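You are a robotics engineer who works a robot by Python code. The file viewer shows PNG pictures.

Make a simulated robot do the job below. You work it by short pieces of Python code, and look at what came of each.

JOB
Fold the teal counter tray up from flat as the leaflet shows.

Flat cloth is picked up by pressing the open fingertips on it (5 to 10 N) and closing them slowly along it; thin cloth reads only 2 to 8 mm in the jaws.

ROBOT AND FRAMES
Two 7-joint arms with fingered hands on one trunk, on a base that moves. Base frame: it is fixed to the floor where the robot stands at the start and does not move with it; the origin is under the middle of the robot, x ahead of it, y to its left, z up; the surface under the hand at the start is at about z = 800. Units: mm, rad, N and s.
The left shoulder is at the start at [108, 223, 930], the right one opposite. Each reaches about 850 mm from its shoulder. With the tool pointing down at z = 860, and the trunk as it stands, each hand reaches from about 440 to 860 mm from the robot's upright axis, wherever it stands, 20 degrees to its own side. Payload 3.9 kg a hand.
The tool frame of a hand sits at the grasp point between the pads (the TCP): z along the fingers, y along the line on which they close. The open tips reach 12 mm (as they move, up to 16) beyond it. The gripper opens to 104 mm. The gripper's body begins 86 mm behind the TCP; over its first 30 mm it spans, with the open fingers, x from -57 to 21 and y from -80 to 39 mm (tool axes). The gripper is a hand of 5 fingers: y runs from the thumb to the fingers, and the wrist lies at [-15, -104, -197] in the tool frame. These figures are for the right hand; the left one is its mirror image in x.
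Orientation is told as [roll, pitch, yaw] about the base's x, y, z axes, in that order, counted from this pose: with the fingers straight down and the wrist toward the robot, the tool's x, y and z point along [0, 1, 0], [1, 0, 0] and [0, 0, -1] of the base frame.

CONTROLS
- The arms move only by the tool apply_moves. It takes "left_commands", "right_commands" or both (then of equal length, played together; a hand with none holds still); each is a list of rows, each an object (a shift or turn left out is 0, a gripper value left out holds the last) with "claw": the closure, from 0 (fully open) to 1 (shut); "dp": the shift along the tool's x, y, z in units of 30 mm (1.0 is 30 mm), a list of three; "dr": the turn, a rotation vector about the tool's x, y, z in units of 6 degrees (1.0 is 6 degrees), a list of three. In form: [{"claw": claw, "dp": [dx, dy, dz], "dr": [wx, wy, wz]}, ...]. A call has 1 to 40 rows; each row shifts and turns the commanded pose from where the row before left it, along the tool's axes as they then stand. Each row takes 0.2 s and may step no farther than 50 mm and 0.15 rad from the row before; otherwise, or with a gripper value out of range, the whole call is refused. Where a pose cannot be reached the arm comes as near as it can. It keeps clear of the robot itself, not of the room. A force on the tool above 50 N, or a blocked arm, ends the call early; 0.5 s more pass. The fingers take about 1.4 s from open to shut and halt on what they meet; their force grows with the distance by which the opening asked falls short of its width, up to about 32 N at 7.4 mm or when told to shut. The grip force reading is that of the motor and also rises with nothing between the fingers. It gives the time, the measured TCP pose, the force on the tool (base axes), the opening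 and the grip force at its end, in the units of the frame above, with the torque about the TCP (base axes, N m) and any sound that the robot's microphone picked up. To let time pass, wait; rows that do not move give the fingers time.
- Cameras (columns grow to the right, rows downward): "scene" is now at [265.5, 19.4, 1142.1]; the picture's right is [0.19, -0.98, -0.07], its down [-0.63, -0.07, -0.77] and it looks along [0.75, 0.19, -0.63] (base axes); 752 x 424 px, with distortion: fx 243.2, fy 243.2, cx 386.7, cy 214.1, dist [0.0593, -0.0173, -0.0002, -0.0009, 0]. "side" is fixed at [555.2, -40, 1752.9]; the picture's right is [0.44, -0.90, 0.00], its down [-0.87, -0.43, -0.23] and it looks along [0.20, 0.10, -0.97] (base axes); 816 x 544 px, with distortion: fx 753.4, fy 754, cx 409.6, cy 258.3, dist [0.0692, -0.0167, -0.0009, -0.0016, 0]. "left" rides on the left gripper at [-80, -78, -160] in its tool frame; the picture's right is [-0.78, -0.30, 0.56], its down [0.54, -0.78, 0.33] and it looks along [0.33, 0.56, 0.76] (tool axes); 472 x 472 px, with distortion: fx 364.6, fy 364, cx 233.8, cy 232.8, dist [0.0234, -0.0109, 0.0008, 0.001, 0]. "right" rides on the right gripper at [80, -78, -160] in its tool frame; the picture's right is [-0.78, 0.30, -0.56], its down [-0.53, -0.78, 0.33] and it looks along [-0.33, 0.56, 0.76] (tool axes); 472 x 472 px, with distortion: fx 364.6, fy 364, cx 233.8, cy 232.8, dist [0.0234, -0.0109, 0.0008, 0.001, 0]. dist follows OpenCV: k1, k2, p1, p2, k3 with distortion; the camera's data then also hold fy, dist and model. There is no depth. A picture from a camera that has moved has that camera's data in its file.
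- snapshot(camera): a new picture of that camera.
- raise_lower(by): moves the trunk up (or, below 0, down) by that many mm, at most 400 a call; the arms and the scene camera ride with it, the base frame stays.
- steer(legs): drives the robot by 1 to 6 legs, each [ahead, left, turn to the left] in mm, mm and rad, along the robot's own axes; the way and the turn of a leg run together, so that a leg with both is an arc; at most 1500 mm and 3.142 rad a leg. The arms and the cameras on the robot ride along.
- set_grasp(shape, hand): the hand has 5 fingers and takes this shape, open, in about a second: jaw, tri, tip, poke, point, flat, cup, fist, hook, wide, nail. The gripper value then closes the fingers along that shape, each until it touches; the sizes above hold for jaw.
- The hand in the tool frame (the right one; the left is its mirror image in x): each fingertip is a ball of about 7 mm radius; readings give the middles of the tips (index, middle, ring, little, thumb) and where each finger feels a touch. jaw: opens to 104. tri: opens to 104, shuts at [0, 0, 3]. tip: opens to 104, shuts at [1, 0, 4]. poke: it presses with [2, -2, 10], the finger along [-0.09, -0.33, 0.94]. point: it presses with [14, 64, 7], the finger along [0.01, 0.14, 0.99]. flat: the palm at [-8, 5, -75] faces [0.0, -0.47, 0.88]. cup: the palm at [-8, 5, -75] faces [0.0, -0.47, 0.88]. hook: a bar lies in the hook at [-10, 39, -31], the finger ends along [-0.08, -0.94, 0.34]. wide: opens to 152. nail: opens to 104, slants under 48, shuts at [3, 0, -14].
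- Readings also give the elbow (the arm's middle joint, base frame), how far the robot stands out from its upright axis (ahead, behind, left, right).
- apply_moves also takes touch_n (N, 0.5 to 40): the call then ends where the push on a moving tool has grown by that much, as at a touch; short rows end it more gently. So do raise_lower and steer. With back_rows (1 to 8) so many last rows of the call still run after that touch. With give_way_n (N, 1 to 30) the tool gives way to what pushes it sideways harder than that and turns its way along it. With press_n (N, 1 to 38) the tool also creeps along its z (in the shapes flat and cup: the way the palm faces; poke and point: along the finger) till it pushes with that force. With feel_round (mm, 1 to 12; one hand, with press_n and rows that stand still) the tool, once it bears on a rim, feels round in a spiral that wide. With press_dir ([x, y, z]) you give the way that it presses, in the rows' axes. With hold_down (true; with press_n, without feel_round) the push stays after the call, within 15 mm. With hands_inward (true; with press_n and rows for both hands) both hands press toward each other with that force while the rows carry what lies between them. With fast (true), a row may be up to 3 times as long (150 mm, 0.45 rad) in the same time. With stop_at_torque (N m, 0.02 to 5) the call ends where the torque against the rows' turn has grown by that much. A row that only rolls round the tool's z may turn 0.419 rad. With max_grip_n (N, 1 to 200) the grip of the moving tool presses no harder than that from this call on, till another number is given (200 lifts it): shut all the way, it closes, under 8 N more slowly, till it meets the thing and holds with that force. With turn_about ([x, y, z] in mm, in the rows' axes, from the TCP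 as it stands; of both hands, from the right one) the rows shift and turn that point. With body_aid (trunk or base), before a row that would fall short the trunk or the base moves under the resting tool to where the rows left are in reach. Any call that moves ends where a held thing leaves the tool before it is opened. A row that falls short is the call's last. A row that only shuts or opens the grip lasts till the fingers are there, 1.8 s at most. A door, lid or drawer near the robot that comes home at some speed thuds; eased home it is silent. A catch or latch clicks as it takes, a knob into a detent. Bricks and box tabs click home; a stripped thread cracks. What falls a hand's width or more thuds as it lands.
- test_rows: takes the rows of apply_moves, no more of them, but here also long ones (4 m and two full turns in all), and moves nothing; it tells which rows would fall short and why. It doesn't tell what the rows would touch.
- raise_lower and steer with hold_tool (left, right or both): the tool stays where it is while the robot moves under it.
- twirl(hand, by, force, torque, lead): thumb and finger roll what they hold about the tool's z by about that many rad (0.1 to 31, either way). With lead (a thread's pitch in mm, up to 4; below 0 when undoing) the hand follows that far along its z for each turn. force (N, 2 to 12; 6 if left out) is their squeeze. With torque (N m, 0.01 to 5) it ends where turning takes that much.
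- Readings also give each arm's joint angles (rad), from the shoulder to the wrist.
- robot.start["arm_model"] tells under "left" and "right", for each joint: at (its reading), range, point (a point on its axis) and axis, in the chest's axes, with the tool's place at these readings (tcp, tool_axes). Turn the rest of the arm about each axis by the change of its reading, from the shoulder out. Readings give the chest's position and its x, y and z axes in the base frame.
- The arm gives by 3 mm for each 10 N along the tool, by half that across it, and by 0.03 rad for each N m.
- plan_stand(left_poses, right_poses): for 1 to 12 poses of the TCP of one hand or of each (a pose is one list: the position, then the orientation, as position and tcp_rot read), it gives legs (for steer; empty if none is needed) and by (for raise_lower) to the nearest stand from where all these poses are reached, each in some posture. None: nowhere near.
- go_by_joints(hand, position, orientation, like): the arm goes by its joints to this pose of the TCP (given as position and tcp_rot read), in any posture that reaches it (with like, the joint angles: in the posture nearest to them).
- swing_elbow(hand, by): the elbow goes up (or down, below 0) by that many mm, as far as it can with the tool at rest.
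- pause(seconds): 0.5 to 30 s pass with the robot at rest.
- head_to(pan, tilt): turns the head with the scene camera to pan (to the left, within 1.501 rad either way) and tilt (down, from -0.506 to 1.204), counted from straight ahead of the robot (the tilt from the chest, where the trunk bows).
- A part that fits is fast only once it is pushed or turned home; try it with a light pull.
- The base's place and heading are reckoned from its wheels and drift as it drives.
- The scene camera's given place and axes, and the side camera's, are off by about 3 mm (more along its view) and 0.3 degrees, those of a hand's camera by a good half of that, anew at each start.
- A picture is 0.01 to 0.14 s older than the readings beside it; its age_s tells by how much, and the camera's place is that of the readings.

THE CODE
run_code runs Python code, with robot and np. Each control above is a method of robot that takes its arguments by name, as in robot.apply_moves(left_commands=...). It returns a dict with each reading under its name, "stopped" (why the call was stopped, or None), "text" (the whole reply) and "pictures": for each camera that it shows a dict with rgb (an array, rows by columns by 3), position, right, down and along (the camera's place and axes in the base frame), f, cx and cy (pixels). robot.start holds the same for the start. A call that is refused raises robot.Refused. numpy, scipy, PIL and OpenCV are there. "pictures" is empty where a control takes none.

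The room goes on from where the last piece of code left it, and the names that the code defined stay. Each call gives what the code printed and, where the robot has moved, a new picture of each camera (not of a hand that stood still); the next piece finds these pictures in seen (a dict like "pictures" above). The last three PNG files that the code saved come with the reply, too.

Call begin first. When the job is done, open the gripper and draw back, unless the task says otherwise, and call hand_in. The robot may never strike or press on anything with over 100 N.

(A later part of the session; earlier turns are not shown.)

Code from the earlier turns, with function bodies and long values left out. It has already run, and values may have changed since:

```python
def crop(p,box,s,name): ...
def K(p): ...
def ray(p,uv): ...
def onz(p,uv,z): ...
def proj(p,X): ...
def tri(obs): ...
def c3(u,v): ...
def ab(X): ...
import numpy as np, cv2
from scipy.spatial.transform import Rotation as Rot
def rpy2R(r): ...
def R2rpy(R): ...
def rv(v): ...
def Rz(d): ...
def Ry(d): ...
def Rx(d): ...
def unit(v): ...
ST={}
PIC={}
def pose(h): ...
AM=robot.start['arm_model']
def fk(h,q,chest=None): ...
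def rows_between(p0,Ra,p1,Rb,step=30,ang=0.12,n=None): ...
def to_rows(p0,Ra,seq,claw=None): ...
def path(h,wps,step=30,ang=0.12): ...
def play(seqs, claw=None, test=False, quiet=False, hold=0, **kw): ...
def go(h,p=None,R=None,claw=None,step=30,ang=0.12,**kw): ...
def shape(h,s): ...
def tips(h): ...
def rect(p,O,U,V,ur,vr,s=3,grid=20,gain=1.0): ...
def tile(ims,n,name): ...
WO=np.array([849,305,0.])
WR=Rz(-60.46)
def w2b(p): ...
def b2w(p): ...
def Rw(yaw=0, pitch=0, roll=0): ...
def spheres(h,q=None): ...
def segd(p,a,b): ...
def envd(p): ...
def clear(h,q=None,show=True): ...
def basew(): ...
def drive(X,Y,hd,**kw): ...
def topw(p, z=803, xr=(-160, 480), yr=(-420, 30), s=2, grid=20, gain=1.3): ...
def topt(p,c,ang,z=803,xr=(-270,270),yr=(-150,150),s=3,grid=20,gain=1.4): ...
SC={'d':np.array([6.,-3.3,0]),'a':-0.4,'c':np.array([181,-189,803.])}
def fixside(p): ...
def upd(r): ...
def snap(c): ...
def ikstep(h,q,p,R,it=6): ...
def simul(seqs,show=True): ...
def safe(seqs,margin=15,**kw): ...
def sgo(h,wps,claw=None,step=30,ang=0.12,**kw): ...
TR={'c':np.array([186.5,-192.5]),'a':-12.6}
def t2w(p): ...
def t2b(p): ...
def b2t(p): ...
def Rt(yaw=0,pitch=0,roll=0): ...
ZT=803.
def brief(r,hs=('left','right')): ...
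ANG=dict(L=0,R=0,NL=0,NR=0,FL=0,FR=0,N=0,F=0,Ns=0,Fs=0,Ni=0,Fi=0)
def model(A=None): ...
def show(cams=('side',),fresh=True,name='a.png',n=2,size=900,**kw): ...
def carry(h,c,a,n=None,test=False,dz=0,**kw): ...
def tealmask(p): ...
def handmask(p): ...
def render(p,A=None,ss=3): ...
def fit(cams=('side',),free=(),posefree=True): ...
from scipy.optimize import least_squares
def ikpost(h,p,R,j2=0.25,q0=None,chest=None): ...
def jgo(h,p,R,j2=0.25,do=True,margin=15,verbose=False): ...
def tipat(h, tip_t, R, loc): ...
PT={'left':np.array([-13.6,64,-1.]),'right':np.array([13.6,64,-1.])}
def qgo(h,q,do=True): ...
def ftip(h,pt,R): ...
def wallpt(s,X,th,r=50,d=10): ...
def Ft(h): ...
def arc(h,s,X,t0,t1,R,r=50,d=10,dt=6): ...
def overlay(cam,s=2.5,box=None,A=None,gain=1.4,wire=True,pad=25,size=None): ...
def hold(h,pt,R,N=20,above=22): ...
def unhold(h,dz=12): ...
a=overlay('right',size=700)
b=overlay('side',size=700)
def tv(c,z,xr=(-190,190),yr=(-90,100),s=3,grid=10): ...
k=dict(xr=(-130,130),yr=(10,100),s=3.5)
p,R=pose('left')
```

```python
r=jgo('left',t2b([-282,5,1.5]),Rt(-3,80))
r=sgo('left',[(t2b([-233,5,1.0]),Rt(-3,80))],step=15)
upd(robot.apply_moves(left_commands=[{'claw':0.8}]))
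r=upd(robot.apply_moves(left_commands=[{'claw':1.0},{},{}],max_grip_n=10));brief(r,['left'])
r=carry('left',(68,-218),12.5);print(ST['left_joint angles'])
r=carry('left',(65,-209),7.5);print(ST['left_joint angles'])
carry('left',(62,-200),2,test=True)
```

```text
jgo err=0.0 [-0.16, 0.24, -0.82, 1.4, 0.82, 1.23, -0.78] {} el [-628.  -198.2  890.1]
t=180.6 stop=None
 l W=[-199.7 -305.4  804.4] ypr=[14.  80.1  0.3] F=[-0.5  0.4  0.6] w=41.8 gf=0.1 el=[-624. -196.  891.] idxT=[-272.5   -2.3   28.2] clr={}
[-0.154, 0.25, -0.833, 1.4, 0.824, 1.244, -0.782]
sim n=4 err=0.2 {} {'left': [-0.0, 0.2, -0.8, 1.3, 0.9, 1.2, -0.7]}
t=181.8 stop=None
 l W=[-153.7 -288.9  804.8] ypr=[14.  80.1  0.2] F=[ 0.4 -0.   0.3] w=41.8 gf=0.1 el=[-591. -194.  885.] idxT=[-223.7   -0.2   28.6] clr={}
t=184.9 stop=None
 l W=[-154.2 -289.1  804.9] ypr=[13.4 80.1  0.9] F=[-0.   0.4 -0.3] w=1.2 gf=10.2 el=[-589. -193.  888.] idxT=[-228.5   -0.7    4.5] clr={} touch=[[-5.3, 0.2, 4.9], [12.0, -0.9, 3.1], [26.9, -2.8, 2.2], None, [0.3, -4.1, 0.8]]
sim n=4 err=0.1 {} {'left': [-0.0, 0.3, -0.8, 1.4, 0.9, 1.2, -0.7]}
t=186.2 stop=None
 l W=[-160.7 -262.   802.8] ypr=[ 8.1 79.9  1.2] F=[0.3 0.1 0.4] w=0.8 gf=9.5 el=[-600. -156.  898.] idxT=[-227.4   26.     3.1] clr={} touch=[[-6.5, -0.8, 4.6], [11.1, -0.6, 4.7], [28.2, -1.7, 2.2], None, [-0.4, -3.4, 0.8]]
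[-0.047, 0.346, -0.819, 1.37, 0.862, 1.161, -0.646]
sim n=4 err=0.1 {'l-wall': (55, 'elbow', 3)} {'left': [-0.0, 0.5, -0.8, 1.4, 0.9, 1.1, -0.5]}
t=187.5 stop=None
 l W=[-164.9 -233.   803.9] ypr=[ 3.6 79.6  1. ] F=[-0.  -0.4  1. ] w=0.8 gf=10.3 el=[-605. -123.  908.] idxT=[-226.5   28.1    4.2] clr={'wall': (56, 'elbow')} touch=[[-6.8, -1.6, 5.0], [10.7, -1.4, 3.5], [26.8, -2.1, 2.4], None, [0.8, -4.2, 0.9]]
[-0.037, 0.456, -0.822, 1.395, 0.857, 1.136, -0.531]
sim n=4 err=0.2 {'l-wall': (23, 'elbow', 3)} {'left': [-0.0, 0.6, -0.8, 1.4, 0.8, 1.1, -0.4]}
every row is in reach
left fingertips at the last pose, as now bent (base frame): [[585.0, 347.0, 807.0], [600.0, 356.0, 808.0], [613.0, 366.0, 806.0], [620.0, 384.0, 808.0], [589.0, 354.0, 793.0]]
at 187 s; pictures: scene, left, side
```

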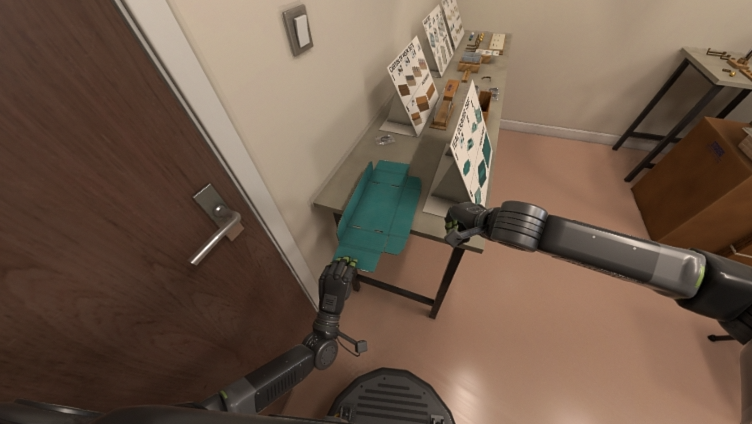

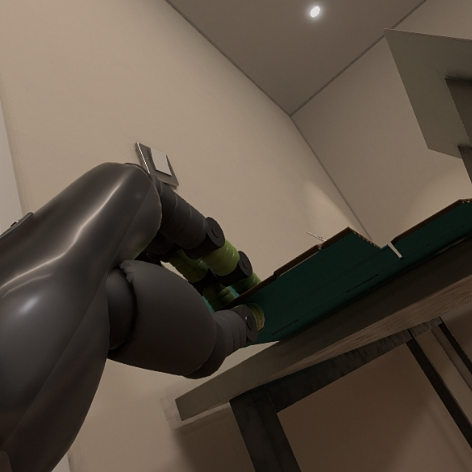

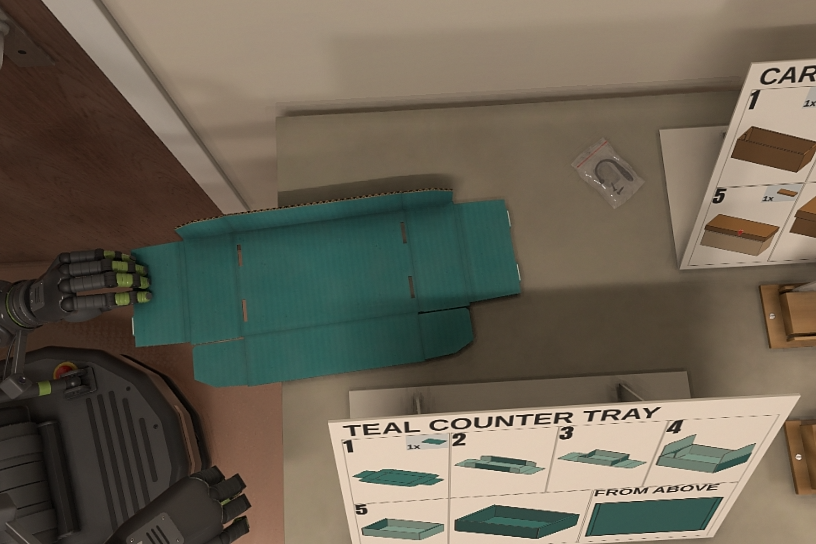

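```python
upd(robot.apply_moves(left_commands=[{'claw':0.6}]))
r=upd(robot.swing_elbow(hand='left',by=-15));brief(r,['left'])
p,R=pose('left')
r=sgo('left',[(p+WR@[-38,-3,0],R)])
TR['a']=5
snap('side');fit(('side',))
r=jgo('left',w2b([-215,-220,920]),Rw(0,50),verbose=True)
upd(robot.apply_moves(left_commands=[{'claw':0.85}]));print(ST['left_fingertips'])
jgo('left',t2b([-20,3,110]),Rt(-8,3),verbose=True,do=False,j2=0.15)
show(('side',),fresh=False)
```

```text
t=190.0 stop=None
 l W=[-164.8 -233.5  803.4] ypr=[ 4.  79.5  0.6] F=[-0.2 -0.3  0.3] w=41.1 gf=0.0 el=[-624. -164.  898.] idxT=[-222.8   -1.2   27.4] clr={}
sim n=2 err=0.0 {} {'left': [-0.2, 0.4, -0.6, 1.5, 0.6, 1.1, -0.4]}
t=190.9 stop=None
 l W=[-202.8 -236.8  803.6] ypr=[ 4.  79.5  0.6] F=[0.3 0.4 0.1] w=41.1 gf=0.0 el=[-654. -161.  907.] idxT=[-260.8    0.5   27.6] clr={}
fit 6221 [  66.4 -220.9] 4.2 {}
jgo err=0.1 [-0.51, 0.38, -0.15, 2.34, 2.85, 0.25, -2.61] {} el [-732.9 -171.2  935.4]
[[-272.     1.2    0.3]
 [-262.9   38.7   -1.5]
 [-260.    68.1   -7.2]
 [-261.2   88.1  -14.2]
 [-264.2   98.3  -19.9]
 [-267.5   99.5  -21.7]
 [-270.2   93.2  -17.7]
 [-272.    81.6   -6.4]
 [-273.2   66.6   13. ]
 [-274.4   50.5   40.4]
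 [-276.5   34.9   75.4]
 [-280.6   21.5  117. ]]
t=194.3 stop=None
 l W=[-215.1 -219.9  920. ] ypr=[ 0.  49.9 -0.1] F=[0.  0.7 0.3] w=41.1 gf=0.1 el=[-732. -155.  941.] idxT=[-260.4   13.7  136.2] clr={}
[-0.515, 0.41, -0.178, 2.344, 2.7, 0.265, -2.452]
[[-5.3, 14.5, 3.8], [10.8, 13.6, 3.0], [26.5, 14.3, 0.0], [42.6, 16.8, -12.3], [0.0, -14.1, 1.8]]
jgo err=92.2 [0.7, -0.22, -0.2, 1.31, 2.85, 1.31, -2.99] {'self': (68, '')} el [-345.2 -274.1  975.9]
[[-283.8   20.5  118.6]
 [-252.2   45.4   97.1]
 [-221.8   65.4   78.6]
 [-192.5   79.3   63.2]
 [-164.    86.5   51.3]
 [-136.2   86.7   43.3]
 [-109.5   80.1   39.8]
 [ -84.2   66.9   41.4]
 [ -61.2   48.    48.3]
 [ -41.3   24.2   60.6]
 [ -25.3   -3.3   78.3]
 [ -14.2  -33.3  100.7]]
at 196 s; pictures: scene, left, side, a.png
```

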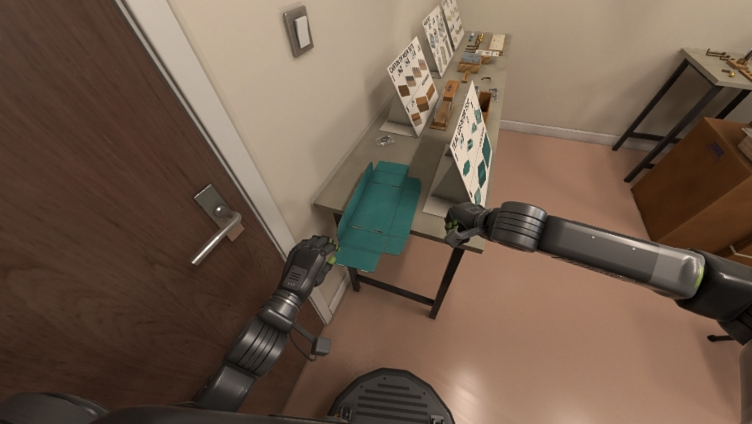

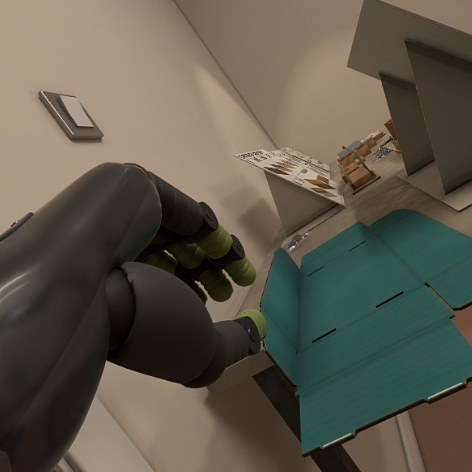

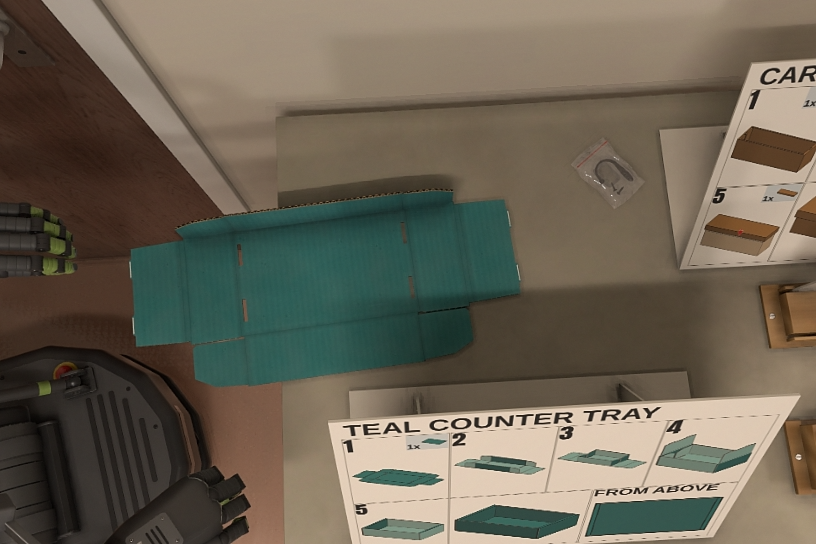

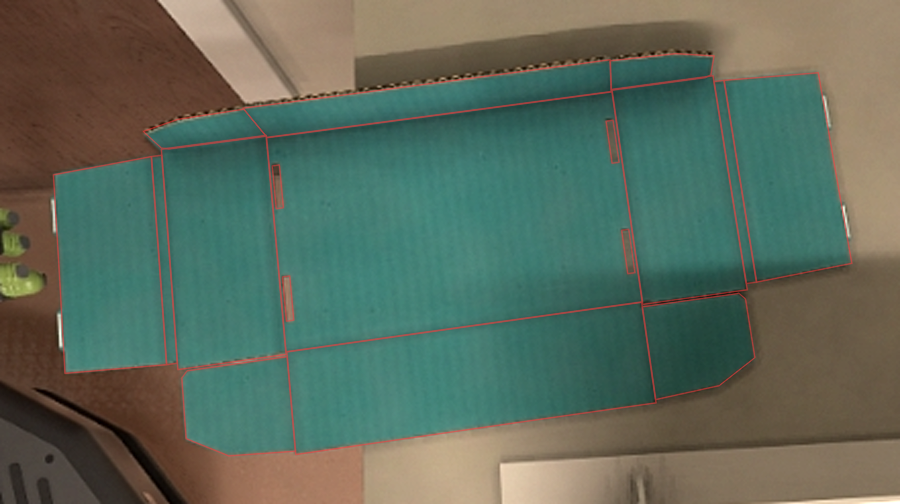

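```python
def ikpost(h,p,R,j2=0.25,q0=None,chest=None):
    rg=np.array(AM[h]['range']);best=None
    for q0 in ([.3,.25,-.3,1.3,0,-1,0],[.1,.25,-.3,1.2,0,.8,0],[1.,.3,-1.2,1.2,.6,-.9,.8]):
        def f(q):
            t,T,_,_=fk(h,q,chest);return np.r_[(p-t)/3,Rot.from_matrix(R@T.T).as_rotvec()*100,(q[1]-j2)*3,q[4]*.2,q[6]*.2,(q[2]+.5)*.3]
        s=least_squares(f,q0,bounds=(rg[:,0]+.01,rg[:,1]-.01))
        if best is None or s.cost<best.cost: best=s
    return best.x,float(np.linalg.norm(best.fun[:6])*3)
r=jgo('left',w2b([-170,-220,950]),Rw(0,35),verbose=True)
jgo('left',t2b([-20,3,110]),Rt(-8,3),verbose=True,do=False,j2=0.15)
R=Rt(27,62)
jgo('right',*ftip('right',[-160,-170,-20],R),verbose=True,do=False,j2=0.4)
jgo('right',*ftip('right',[-85,-120,-20],R),do=False,j2=0.4)
jgo('right',*ftip('right',[-85,-47,42],R),do=False,j2=0.4)
print(t2w([-85,-120,0]))
```

```text
jgo err=0.0 [-0.16, 0.25, -0.14, 2.41, 0.15, -0.93, 0.1] {} el [-627.  -183.9  894.4]
[[-283.8   20.5  118.6]
 [-272.9   11.9  158.7]
 [-268.9   -4.2  191.5]
 [-269.4  -24.5  213.8]
 [-271.7  -45.6  224.2]
 [-273.3  -63.3  223.2]
 [-272.5  -74.3  213.1]
 [-268.4  -76.   197.1]
 [-261.3  -67.1  179.2]
 [-252.3  -47.6  162.9]
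 [-243.1  -18.6  151.5]
 [-235.7   18.2  147. ]]
t=199.5 stop=None
 l W=[-170.3 -220.2  949.9] ypr=[ 0.  35.  -0.2] F=[ 0.4  0.2 -0.8] w=15.4 gf=0.1 el=[-626. -185.  893.] idxT=[-222.5   12.5  151.6] clr={}
[-0.166, 0.251, -0.14, 2.428, 0.15, -0.939, 0.105]
jgo err=0.0 [0.8, 0.15, -0.44, 1.34, 0.37, -1.32, 0.11] {'handle': (25, 'elbow')} el [-345.4 -154.1  992.1]
[[-237.9   17.3  148. ]
 [-213.6   14.   132. ]
 [-189.8   10.3  118.4]
 [-166.5    6.5  107.4]
 [-144.1    2.9   98.9]
 [-122.6   -0.2   92.9]
 [-102.2   -2.7   89.5]
 [ -82.9   -4.1   88.6]
 [ -65.    -4.4   90.2]
 [ -48.4   -3.4   94.3]
 [ -33.4   -1.   100.9]
 [ -20.     3.   110. ]]
jgo err=0.0 [0.1, 0.37, -0.98, 1.27, 1.04, 0.87, -0.61] {} el [-404.9 -774.3  898.5]
[[-147.5 -252.1  105.9]
 [-157.4 -216.    83.2]
 [-166.9 -182.7   65.3]
 [-174.6 -153.4   51.5]
 [-179.4 -129.2   40.6]
 [-180.7 -111.4   31.2]
 [-178.6 -101.4   21.6]
 [-174.3 -100.4   10. ]
 [-169.4 -109.1   -5.2]
 [-166.6 -128.1  -24.8]
 [-168.9 -157.1  -49.1]
 [-179.8 -195.4  -77. ]]
jgo err=0.1 [0.45, 0.26, -1.35, 0.98, 1.38, 0.99, -0.6] {} el [-312.5 -712.7  919. ]
jgo err=0.1 [0.56, 0.2, -1.43, 1.15, 1.66, 0.98, -0.89] {} el [-287.1 -686.3  932.4]
[  -9.5 -346.8  803. ]
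at 200 s; pictures: scene, left, side
```

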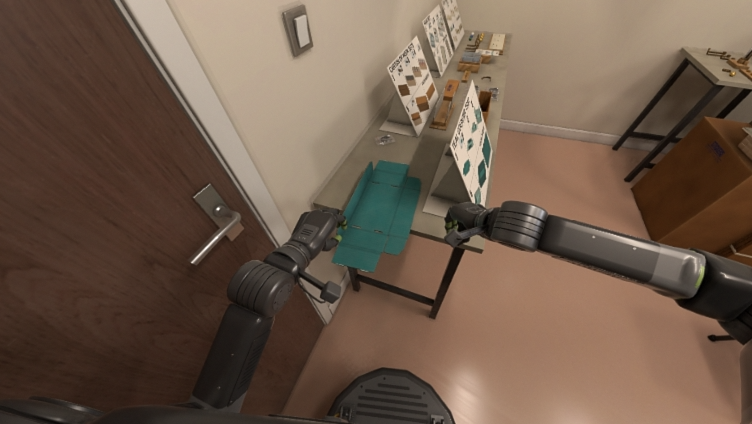

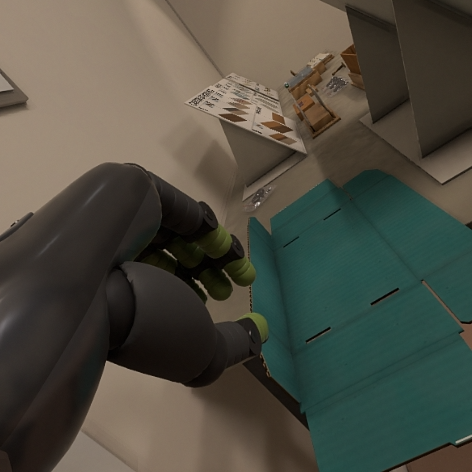

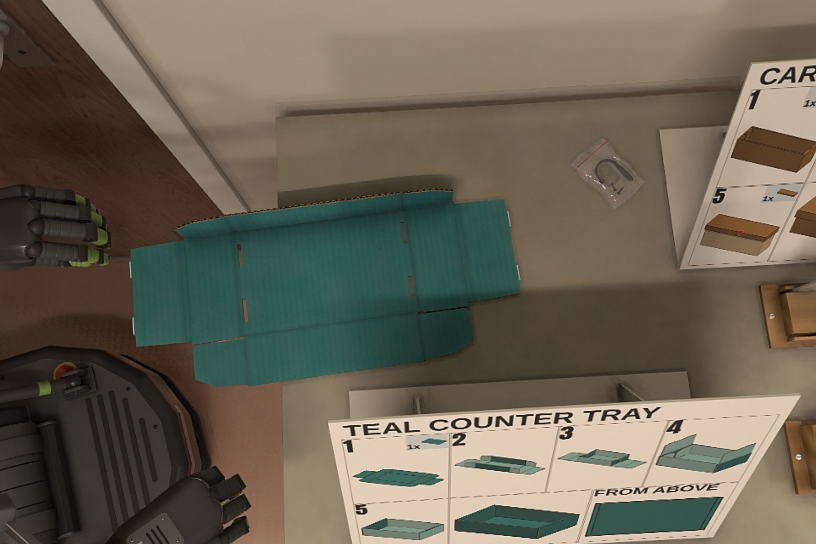

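```python
r=jgo('left',t2b([-20,3,110]),Rt(-8,3),j2=0.0)
r=sgo('left',[(t2b([-20,3,40]),Rt(-8,3))])
hold('left',(-20,3),Rt(-8,3),22);print(b2t(tips('left')))
shape('right','point');PT['right']=np.array(ST['right_fingertips'][0]);print(PT['right'])
R=Rt(27,62)
r=jgo('right',*ftip('right',[-150,-270,70],R),verbose=True,j2=0.5)
```

```text
jgo err=0.0 [0.75, 0.0, -0.23, 1.34, 0.21, -1.36, -0.05] {'handle': (71, 'elbow')} el [-343.2 -198.5  979.3]
t=202.4 stop=None
 l W=[  47.2 -218.3  912.9] ypr=[-3.8  3.2  0.2] F=[-0.2  0.8  0.3] w=15.4 gf=0.0 el=[-349. -184.  980.] idxT=[ -5.4  -2.5 106.6] clr={'handle': (60, 'elbow')}
[0.75, 0.049, -0.284, 1.37, 0.253, -1.358, -0.002]
sim n=3 err=0.0 {'l-handle': (62, 'elbow', 0)} {'left': [0.7, 0.0, -0.3, 1.2, 0.2, -1.2, -0.0]}
t=203.6 stop=None
 l W=[  43.8 -221.5  842.8] ypr=[-3.7  2.8 -0.2] F=[-0.8  0.9  0.5] w=15.4 gf=0.0 el=[-362. -154.  972.] idxT=[-9.1 -5.4 36.4] clr={'handle': (34, 'elbow')}
t=207.1 stop=None
 l W=[  48.2 -219.5  816.3] ypr=[-3.7  3.4 -0.2] F=[-5.1  0.8 21.7] w=16.9 gf=0.0 el=[-362. -149.  978.] idxT=[-4.5 -3.8 10.1] clr={'handle': (27, 'elbow')} touch=[None, None, None, None, [-3.0, -20.4, 11.5]]
[[ -4.5  -3.8  10.1]
 [ -1.8  12.7   9.9]
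 [ -0.3  27.   14. ]
 [  3.7  42.8  26.4]
 [-34.8   6.    8.9]]
[13.6 63.9 -1.6]
jgo err=0.0 [-0.22, 0.49, -0.45, 1.71, 0.72, 0.48, -0.38] {'self': (54, '')} el [-481.2 -839.8  920.4]
[[-148.6 -253.1  107.4]
 [-160.7 -218.6   95.8]
 [-171.2 -189.    88.6]
 [-178.7 -165.2   85. ]
 [-182.5 -148.6   83.4]
 [-182.2 -140.    82.3]
 [-178.4 -140.7   79.9]
 [-172.2 -151.2   74.7]
 [-165.6 -172.    65.5]
 [-161.  -203.3   51.8]
 [-161.3 -244.7   33.8]
 [-169.3 -295.1   12.8]]
t=212.8 stop=None
 r W=[ -81.  -527.4  816.2] ypr=[31.6 62.2 -0.3] F=[ 0.8  0.2 -0.3] w=96.0 gf=0.1 el=[-481. -838.  921.] idxT=[-150.5 -269.    68.9] clr={}
[-0.232, 0.478, -0.433, 1.71, 0.684, 0.476, -0.354]
at 213 s; pictures: scene, right, left, side
```

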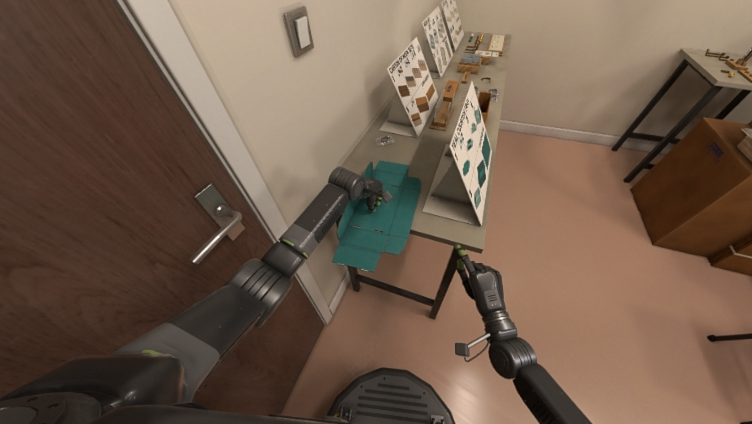

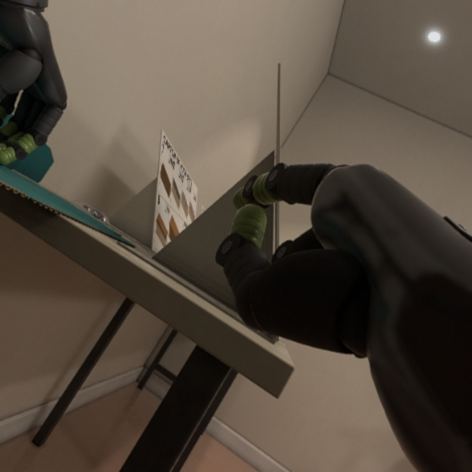

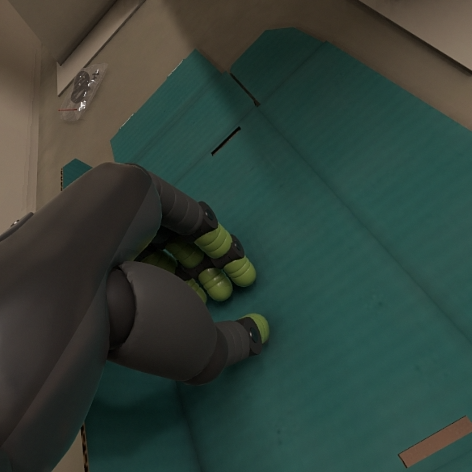

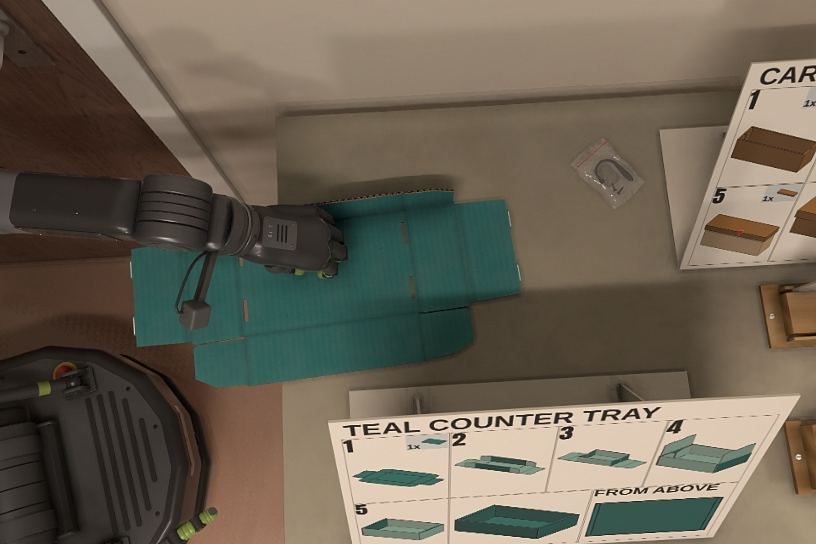

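```python
R=Rt(28,61)
r=sgo('right',[ftip('right',[-150,-210,-20],R),ftip('right',[-120,-150,-20],R),ftip('right',[-90,-120,-19],R)])
r=safe({'right':arc('right',-1,-88,-8,45,R)},hold=2);print('Ft',Ft('left'),Ft('right'))
ANG['R']=45;snap('left');a=overlay('left',size=600)
assert abs(Ft('right')[2])>2
R=Rt(30,59)
r=safe({'right':arc('right',-1,-84,45,130,R,r=48)},hold=3);print('Ft',Ft('left'),Ft('right'))
ANG['R']=124;snap('left');b=overlay('left',size=600)
r=safe({'right':arc('right',-1,-84,130,70,R,r=48,dt=10)},hold=3)
ANG['R']=86;snap('side');snap('left')
tile([a,b,overlay('left',size=600)],3,'b.png')
k=dict(xr=(-130,130),yr=(-100,-10),s=3.5)
tile([tv('side',0,**k),tv('left',0,**k),tv('side',61.5,**k),tv('left',61.5,**k)],2,'a.png')
```

```text
sim n=9 err=0.0 {} {'right': [0.2, 0.1, -0.7, 1.0, 0.6, 0.7, -0.3]}
t=215.8 stop=None
 r W=[ -31.2 -376.   725.7] ypr=[31.8 61.   0.4] F=[-0.2  0.5  0.6] w=96.0 gf=0.1 el=[-397. -687.  892.] idxT=[ -88.9 -121.1  -22.1] clr={}
sim n=9 err=0.1 {'r-table': (78, 'wrist', 4)} {'right': [0.1, 0.1, -0.6, 1.2, 0.6, 0.5, -0.4]}
t=218.6 stop=None
 r W=[ -31.7 -365.7  773.2] ypr=[32.4 60.6 -0.3] F=[-0.4 -3.  -5.9] w=0.1 gf=0.0 el=[-417. -689.  887.] idxT=[ -88.  -110.8   25. ] clr={} touch=[[18.0, 68.1, -3.2], None, None, None, None]
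Ft [-3.9  1.3 21. ] [-0.6 -2.9 -5.9]
sim n=15 err=0.1 {'r-table': (72, 'wrist', 0), 'self': (75, 'cam/palm', 13)} {'right': [0.1, -0.1, -0.5, 1.2, 0.5, 0.4, -0.5]}
t=222.7 stop=None
 r W=[ -31.6 -302.2  798.5] ypr=[32.8 60.3  1.2] F=[-0.2 -3.7  4.3] w=0.1 gf=0.2 el=[-408. -649.  888.] idxT=[-84.3 -46.8  51.5] clr={} touch=[[17.7, 64.0, 3.3], None, None, None, [22.5, 6.3, -21.7]]
Ft [-0.6  2.  20.7] [-0.5 -3.6  4.3]
sim n=7 err=0.1 {'r-table': (73, 'wrist', 6), 'self': (76, 'cam/palm', 0)} {'right': [0.1, 0.1, -0.6, 1.3, 0.7, 0.4, -0.5]}
t=225.3 stop=None
 r W=[ -27.7 -350.1  797.7] ypr=[33.5 60.6  0.9] F=[-0.5 -3.5 14.8] w=0.1 gf=0.1 el=[-409. -691.  884.] idxT=[-82.9 -94.4  55.4] clr={} touch=[[18.6, 74.3, 1.3], None, None, None, None]
at 225 s; pictures: scene, right, side, b.png, a.png
```

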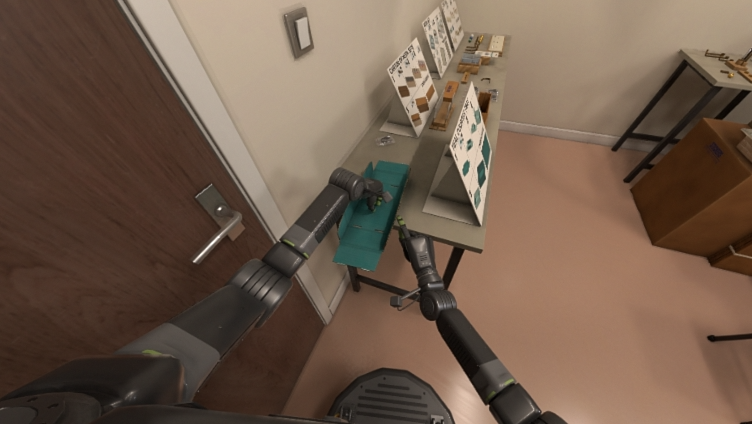

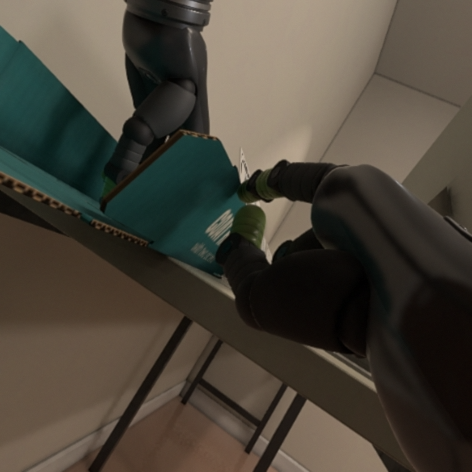

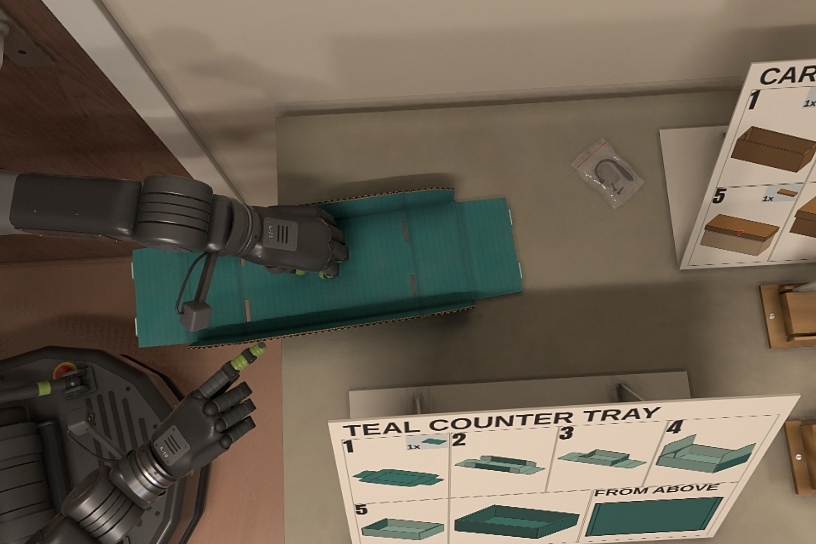

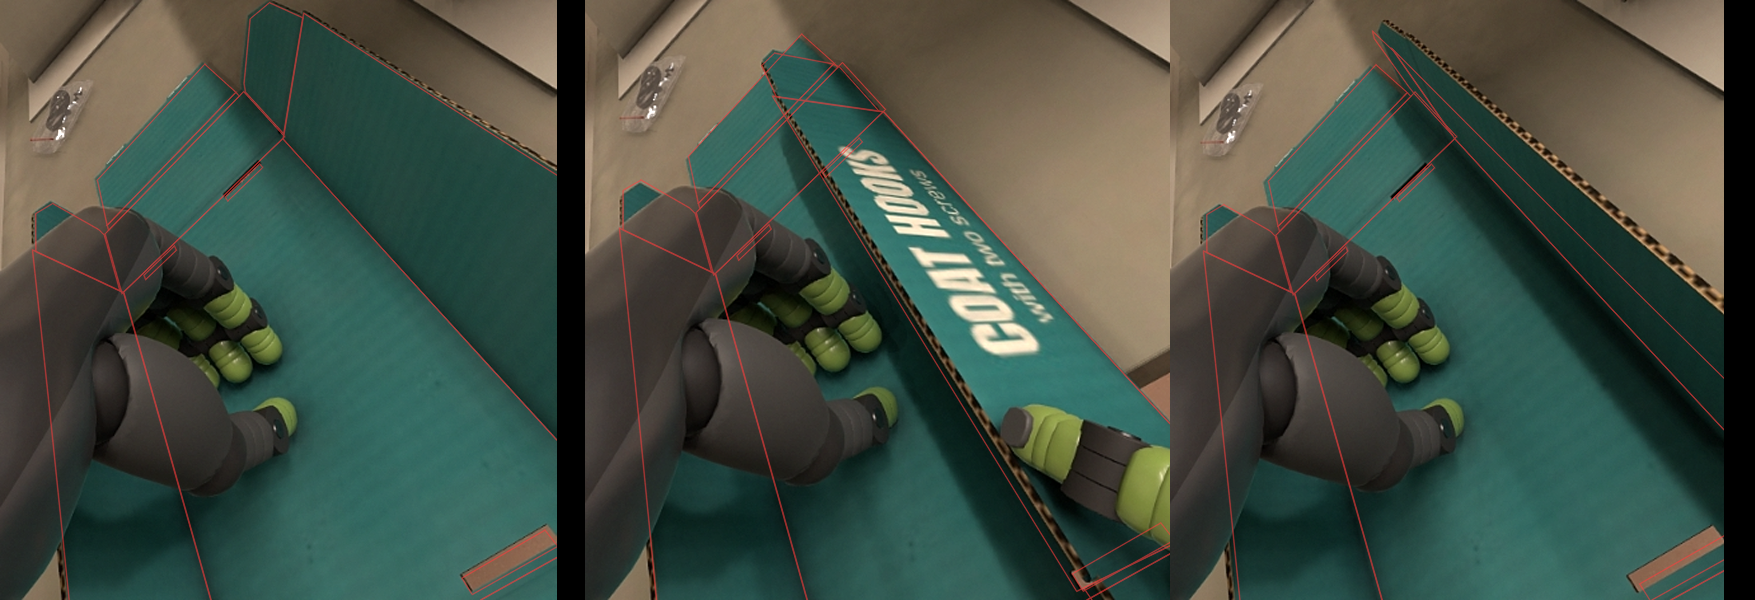

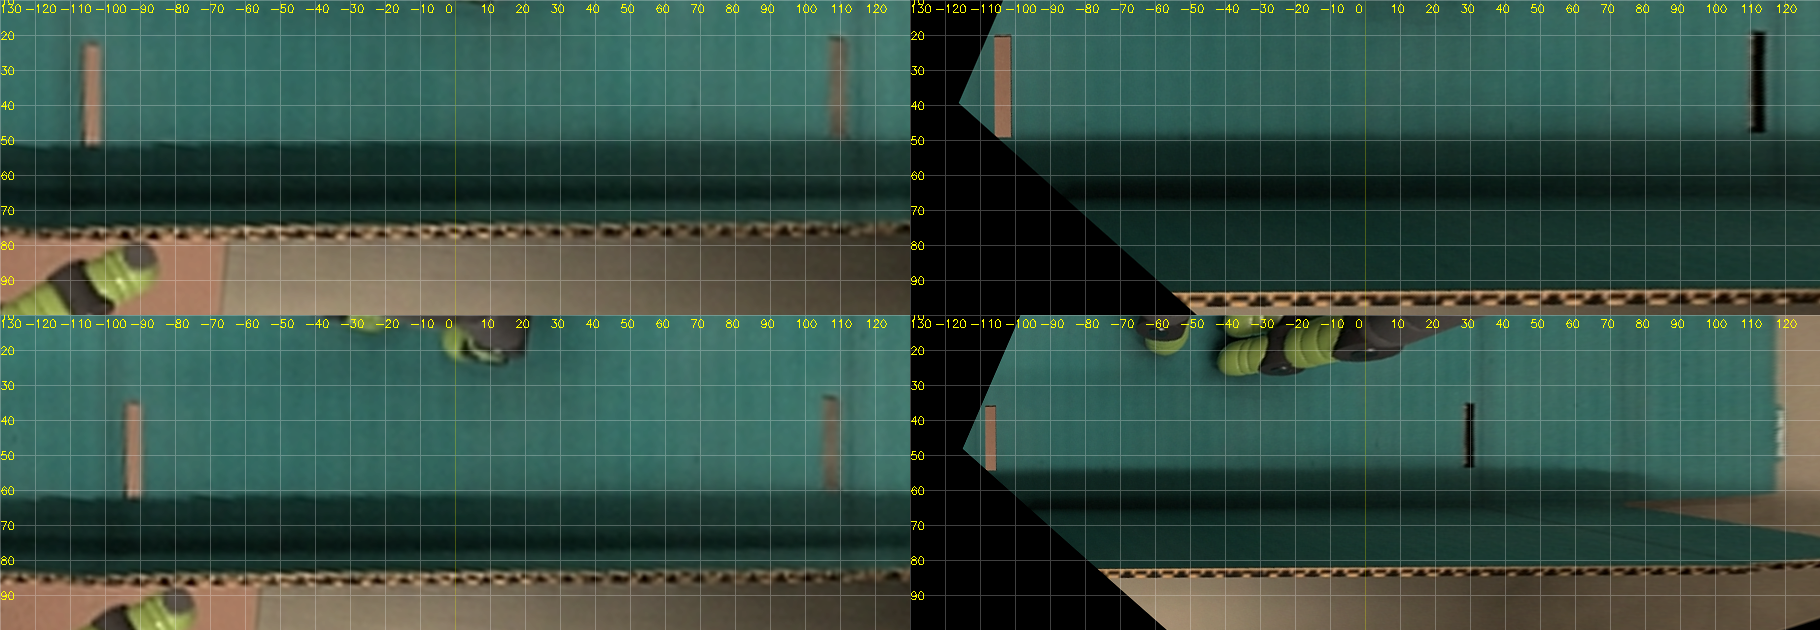

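```python
r=upd(robot.pause(seconds=0.6));print(r['text'])
print(b2w(tips('right')))
snap('scene');snap('side');snap('right')
tile([overlay('scene',box=(320,170,480,330),size=750,wire=False,gain=1.6),overlay('side',box=(60,280,320,540),size=750,wire=False,gain=1.6),overlay('right',box=(100,100,400,400),size=750,wire=False,gain=2.5)],3,'a.png')
```

```text
t: 225.9
left_position: [682.1, 152.3, 816.3]
left_tcp_rot: [0.002, -0.063, -1.123]
left_ft_force: [2.4, -0.4, 20.8]
left_mean force: [2.22, 0.95, 21.32]
left_still pressing with: 22
left_ft_torque: [0.35, 0.18, -0.09]
left_grip_width: 15.7
left_finger_force: 0.1
left_shape: jaw
left_fingertips: [[-4.6, 14.1, 4.1], [12.1, 14.5, 4.2], [26.5, 14.3, 0.0], [42.6, 16.8, -12.3], [-0.1, -16.7, 3.5]]
left_touch: [-, -, -, -, [-3.5, -18.9, 11.9]]
left_joint angles: [0.737, 0.175, -0.555, 1.152, 0.396, -1.016, 0.127]
left_elbow: [539.5, 546.8, 976.4]
right_position: [530.7, 157.0, 800.4]
right_tcp_rot: [0.022, -1.063, -0.478]
right_ft_force: [-4.5, -2.5, 17.9]
right_mean force: [-3.77, -2.11, 15.43]
right_ft_torque: [0.09, -1.01, -0.09]
right_grip_width: 0.1
right_finger_force: 0.2
right_shape: point
right_fingertips: [[13.6, 65.9, -1.1], [-10.1, -7.7, -57.3], [-24.9, -9.1, -62.8], [-36.5, -10.6, -67.0], [18.5, 31.1, -27.5]]
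right_touch: [[18.8, 71.3, 4.5], -, -, -, -]
right_joint angles: [0.12, 0.094, -0.581, 1.323, 0.654, 0.396, -0.497]
right_elbow: [45.7, 320.0, 884.0]
trunk travel left (down, up): [-325.0, 66.0]
robot x, y, heading: [175.1, 537.4, -0.813]
stands out: [681.0, 354.0, 343.0, 316.0]
chest position: [157.3, 555.1, 1210.4]
chest axes: [[0.6873, -0.7263, -0.0135], [0.7263, 0.6874, 0.0007], [0.0088, -0.0102, 0.9999]]
head pan, tilt: [0.099, 0.85]
[[  -9.7 -321.7  858.7]
 [ -66.9 -388.7  821.4]
 [ -63.1 -404.   822.7]
 [ -60.2 -416.1  823.3]
 [ -45.7 -340.   841.1]]
at 226 s; pictures: scene, side
```

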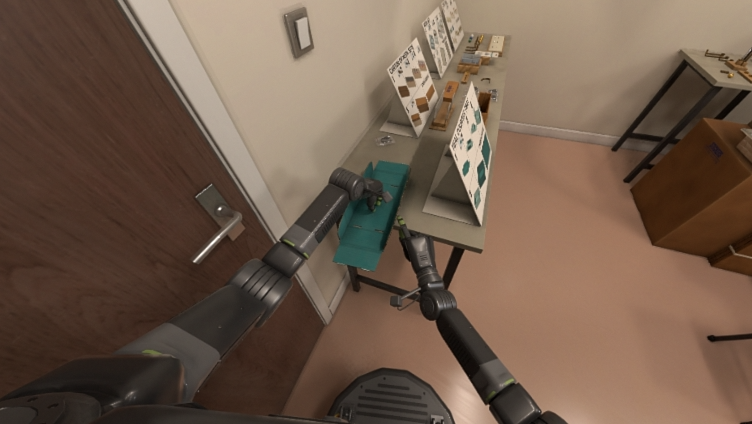

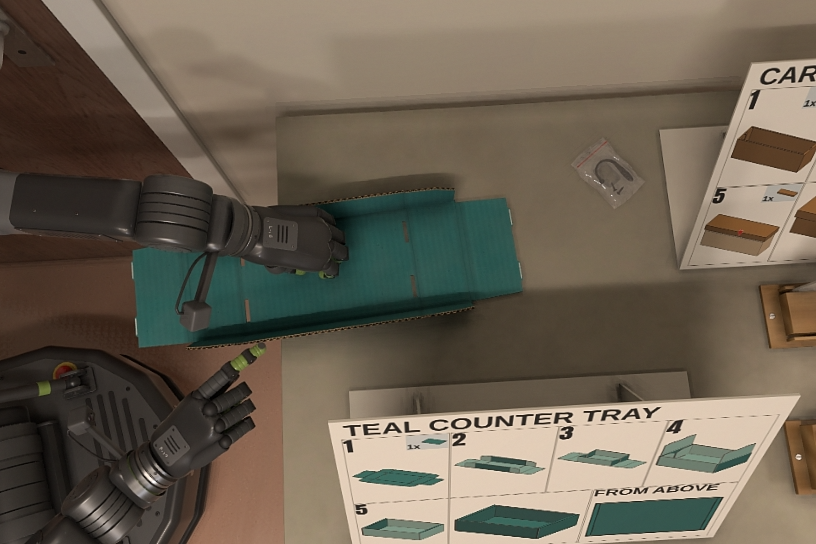

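```python
p,R=pose('right')
r=go('right',p+WR@[0,-3,10],step=4,hold=2)
r=go('right',pose('right')[0]+WR@[0,-15,0],step=5,hold=2);print(ST['right_fingertips'][0])
ANG['R']=80;snap('side');snap('left');snap('right')
k=dict(xr=(-130,130),yr=(-100,-10),s=3.5)
tile([tv('side',0,**k),tv('left',0,**k),tv('side',61.5,**k),tv('left',61.5,**k)],2,'a.png')
```

```text
t=227.5 stop=None
 r W=[ -26.7 -353.4  810.2] ypr=[33.1 60.8  1. ] F=[ 1.1 -4.9 13.9] w=96.1 gf=0.1 el=[-413. -692.  886.] idxT=[-83.1 -99.3  55.2] clr={} touch=[[18.5, 62.7, 6.8], None, None, None, None]
t=229.0 stop=None
 r W=[ -29.6 -366.2  795.3] ypr=[35.5 58.  -1.1] F=[ 0.8 -0.1 -0.2] w=96.1 gf=0.1 el=[-419. -705.  885.] idxT=[ -86.  -108.5   44.9] clr={}
[14.5, 61.9, -0.4]
at 229 s; pictures: scene, right, side, a.png
```

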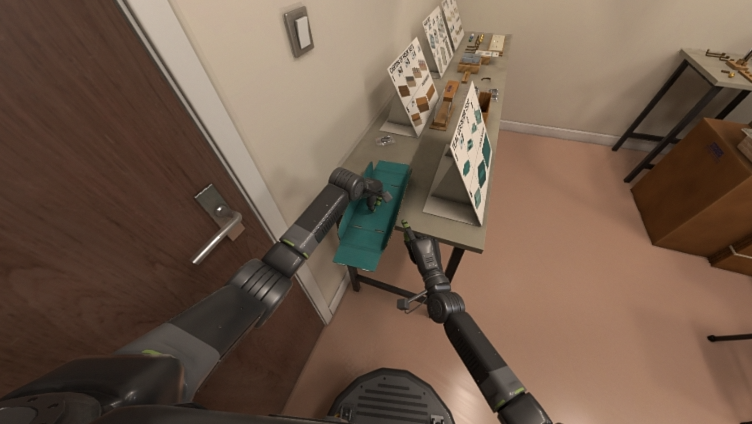

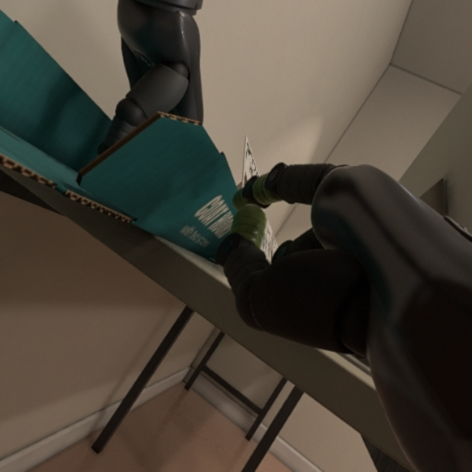

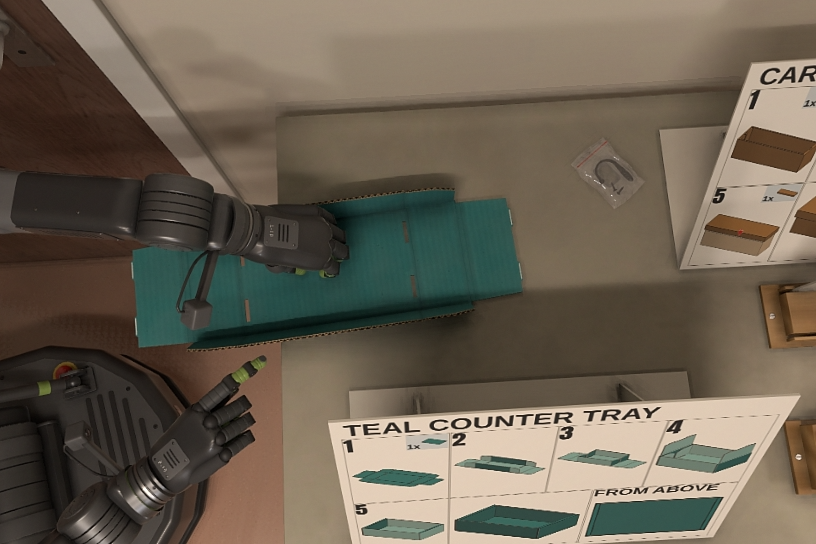

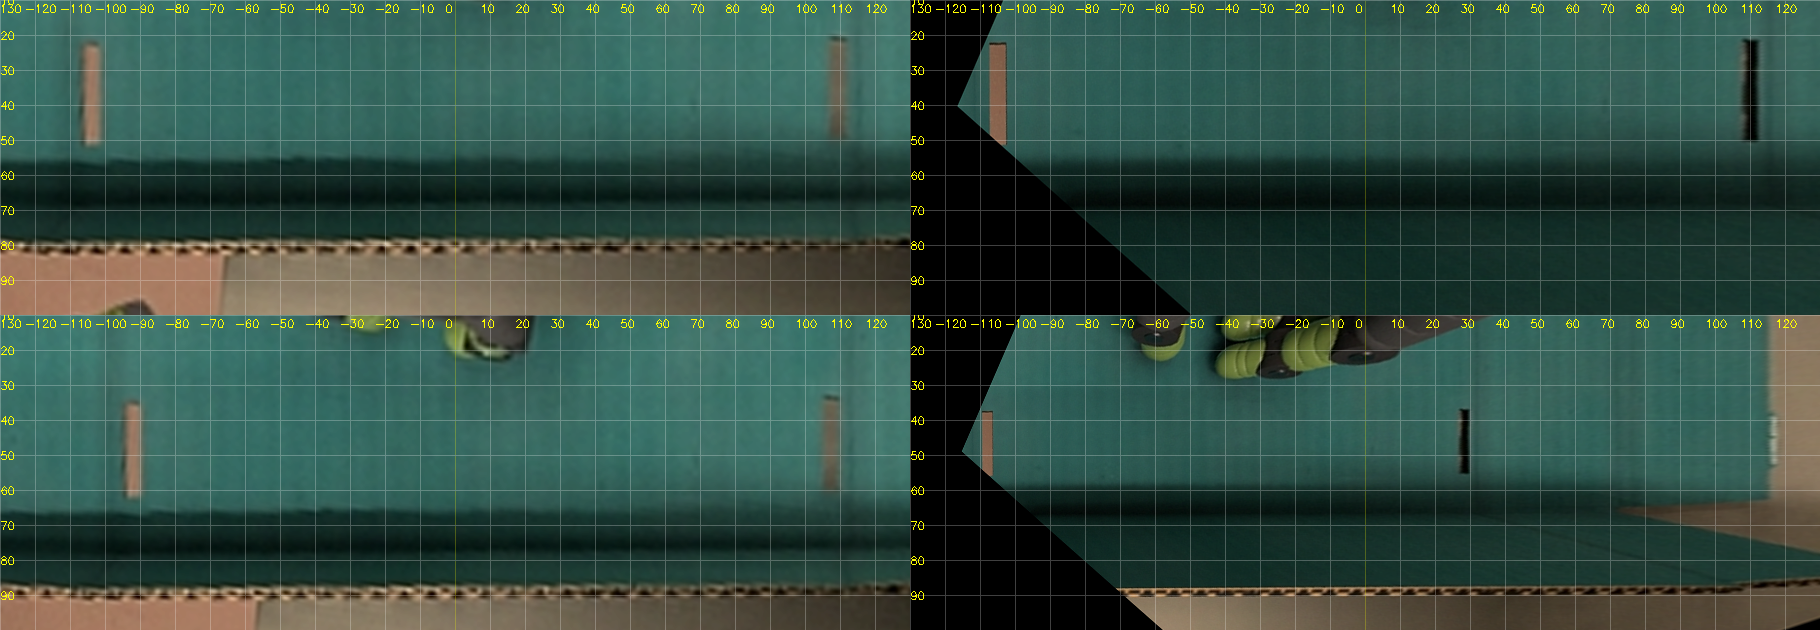

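```python
CMD={}
def cpose(h):
    p,R=pose(h)
    if h in CMD and np.linalg.norm(CMD[h][0]-p)<25: return CMD[h]
    return p,R
def path(h,wps,step=30,ang=0.12):
    p,R=cpose(h);seq=[]
    for (p1,R1) in wps:
        p1=p if p1 is None else np.array(p1,float); R1=R if R1 is None else R1
        seq+=rows_between(p,R,p1,R1,step,ang);p,R=p1,R1
    return seq
def play(seqs,claw=None,test=False,quiet=False,hold=0,**kw):
    claw=claw or {}
    n=max(len(s) for s in seqs.values());cmd={}
    for h,s in seqs.items():
        s=list(s)+[s[-1]]*(n-len(s)+hold);c=claw.get(h)
        if hasattr(c,'__len__'): c=list(c)+[c[-1]]*(len(s)-len(c))
        cmd[h+'_commands']=to_rows(*cpose(h),s,c)
    n+=hold
    if test:
        r=robot.test_rows(**cmd);print(r['text']);return r
    for i in range(0,n,40):
        r=upd(robot.apply_moves(**{k:v[i:i+40] for k,v in cmd.items()},**kw))
        if r['stopped']: break
    for h,s in seqs.items():
        if r['stopped'] or 'press_n' in kw or 'give_way_n' in kw or any('out of reach' in k for k in r): CMD.pop(h,None)
        else: CMD[h]=s[-1]
    if not quiet: brief(r,tuple(seqs))
    return r
_jgo0=jgo
def jgo(h,*a,**k):
    if k.get('do',True): CMD.pop(h,None)
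    return _jgo0(h,*a,**k)
_drive0=drive
def drive(*a,**k):
    CMD.clear();return _drive0(*a,**k)
def hold(h,pt,R,N=20,above=22):
    go(h,t2b([pt[0],pt[1],above]),R,quiet=True)
    r=go(h,t2b([pt[0],pt[1],3]),R,step=3,touch_n=3,quiet=True)
    assert r['stopped'],'no touch'
    return play({h:[cpose(h)]*5},press_n=N,hold_down=True)
def unhold(h,dz=12):
    CMD.pop(h,None);p,R=pose(h);r=go(h,p+[0,0,dz+6],R,step=10,quiet=True);CMD.pop(h,None);return r
TR['c']=TR['c']+[2.6,0.7];TR['a']+=0.5
R=Rt(31,58)
r=safe({'right':path('right',[ftip('right',wallpt(-1,-82,60,43),R)])})
r=safe({'right':arc('right',-1,-82,60,138,R,r=43)},hold=3);print('Ft',Ft('left'),Ft('right'))
ANG['R']=128;snap('left');b=overlay('left',size=700)
r=safe({'right':arc('right',-1,-82,138,66,R,r=43,dt=10)},hold=3)
ANG['R']=88;snap('side');snap('left')
tile([b,overlay('left',size=700)],2,'b.png')
k=dict(xr=(-130,130),yr=(-100,-10),s=3.5)
tile([tv('side',0,**k),tv('left',0,**k),tv('side',61.5,**k),tv('left',61.5,**k)],2,'a.png')
```

```text
sim n=1 err=0.0 {'r-table': (65, 'wrist', 0)} {'right': [0.1, 0.1, -0.6, 1.3, 0.7, 0.4, -0.5]}
t=229.8 stop=None
 r W=[ -23.2 -356.7  779.8] ypr=[35.6 57.8  0. ] F=[ 0.2 -0.9 -0.5] w=96.1 gf=0.0 el=[-403. -699.  890.] idxT=[-82.3 -99.   30.2] clr={}
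sim n=14 err=0.1 {'r-table': (65, 'wrist', 0), 'self': (79, 'cam/palm', 12)} {'right': [0.2, -0.0, -0.6, 1.2, 0.6, 0.4, -0.5]}
t=233.7 stop=None
 r W=[ -27.  -303.8  787.3] ypr=[34.2 58.3  1.3] F=[ 0.8 -8.5  4.7] w=0.0 gf=0.0 el=[-400. -650.  890.] idxT=[-81.7 -47.3  39.9] clr={} touch=[[17.3, 65.3, 2.5], None, None, None, [19.0, 3.9, -22.1]]
Ft [-0.8  2.  21.7] [ 0.1 -8.5  4.7]
sim n=8 err=0.1 {'r-table': (65, 'wrist', 7), 'self': (78, 'cam/palm', 1)} {'right': [0.1, 0.1, -0.6, 1.3, 0.6, 0.4, -0.5]}
t=237.0 stop=None
 r W=[ -24.8 -352.2  782.8] ypr=[35.5 57.8  0. ] F=[ 0.1  0.  -0.6] w=96.2 gf=0.1 el=[-401. -699.  886.] idxT=[-83.1 -95.9  32.4] clr={}
at 237 s; pictures: scene, right, left, side, b.png, a.png
```

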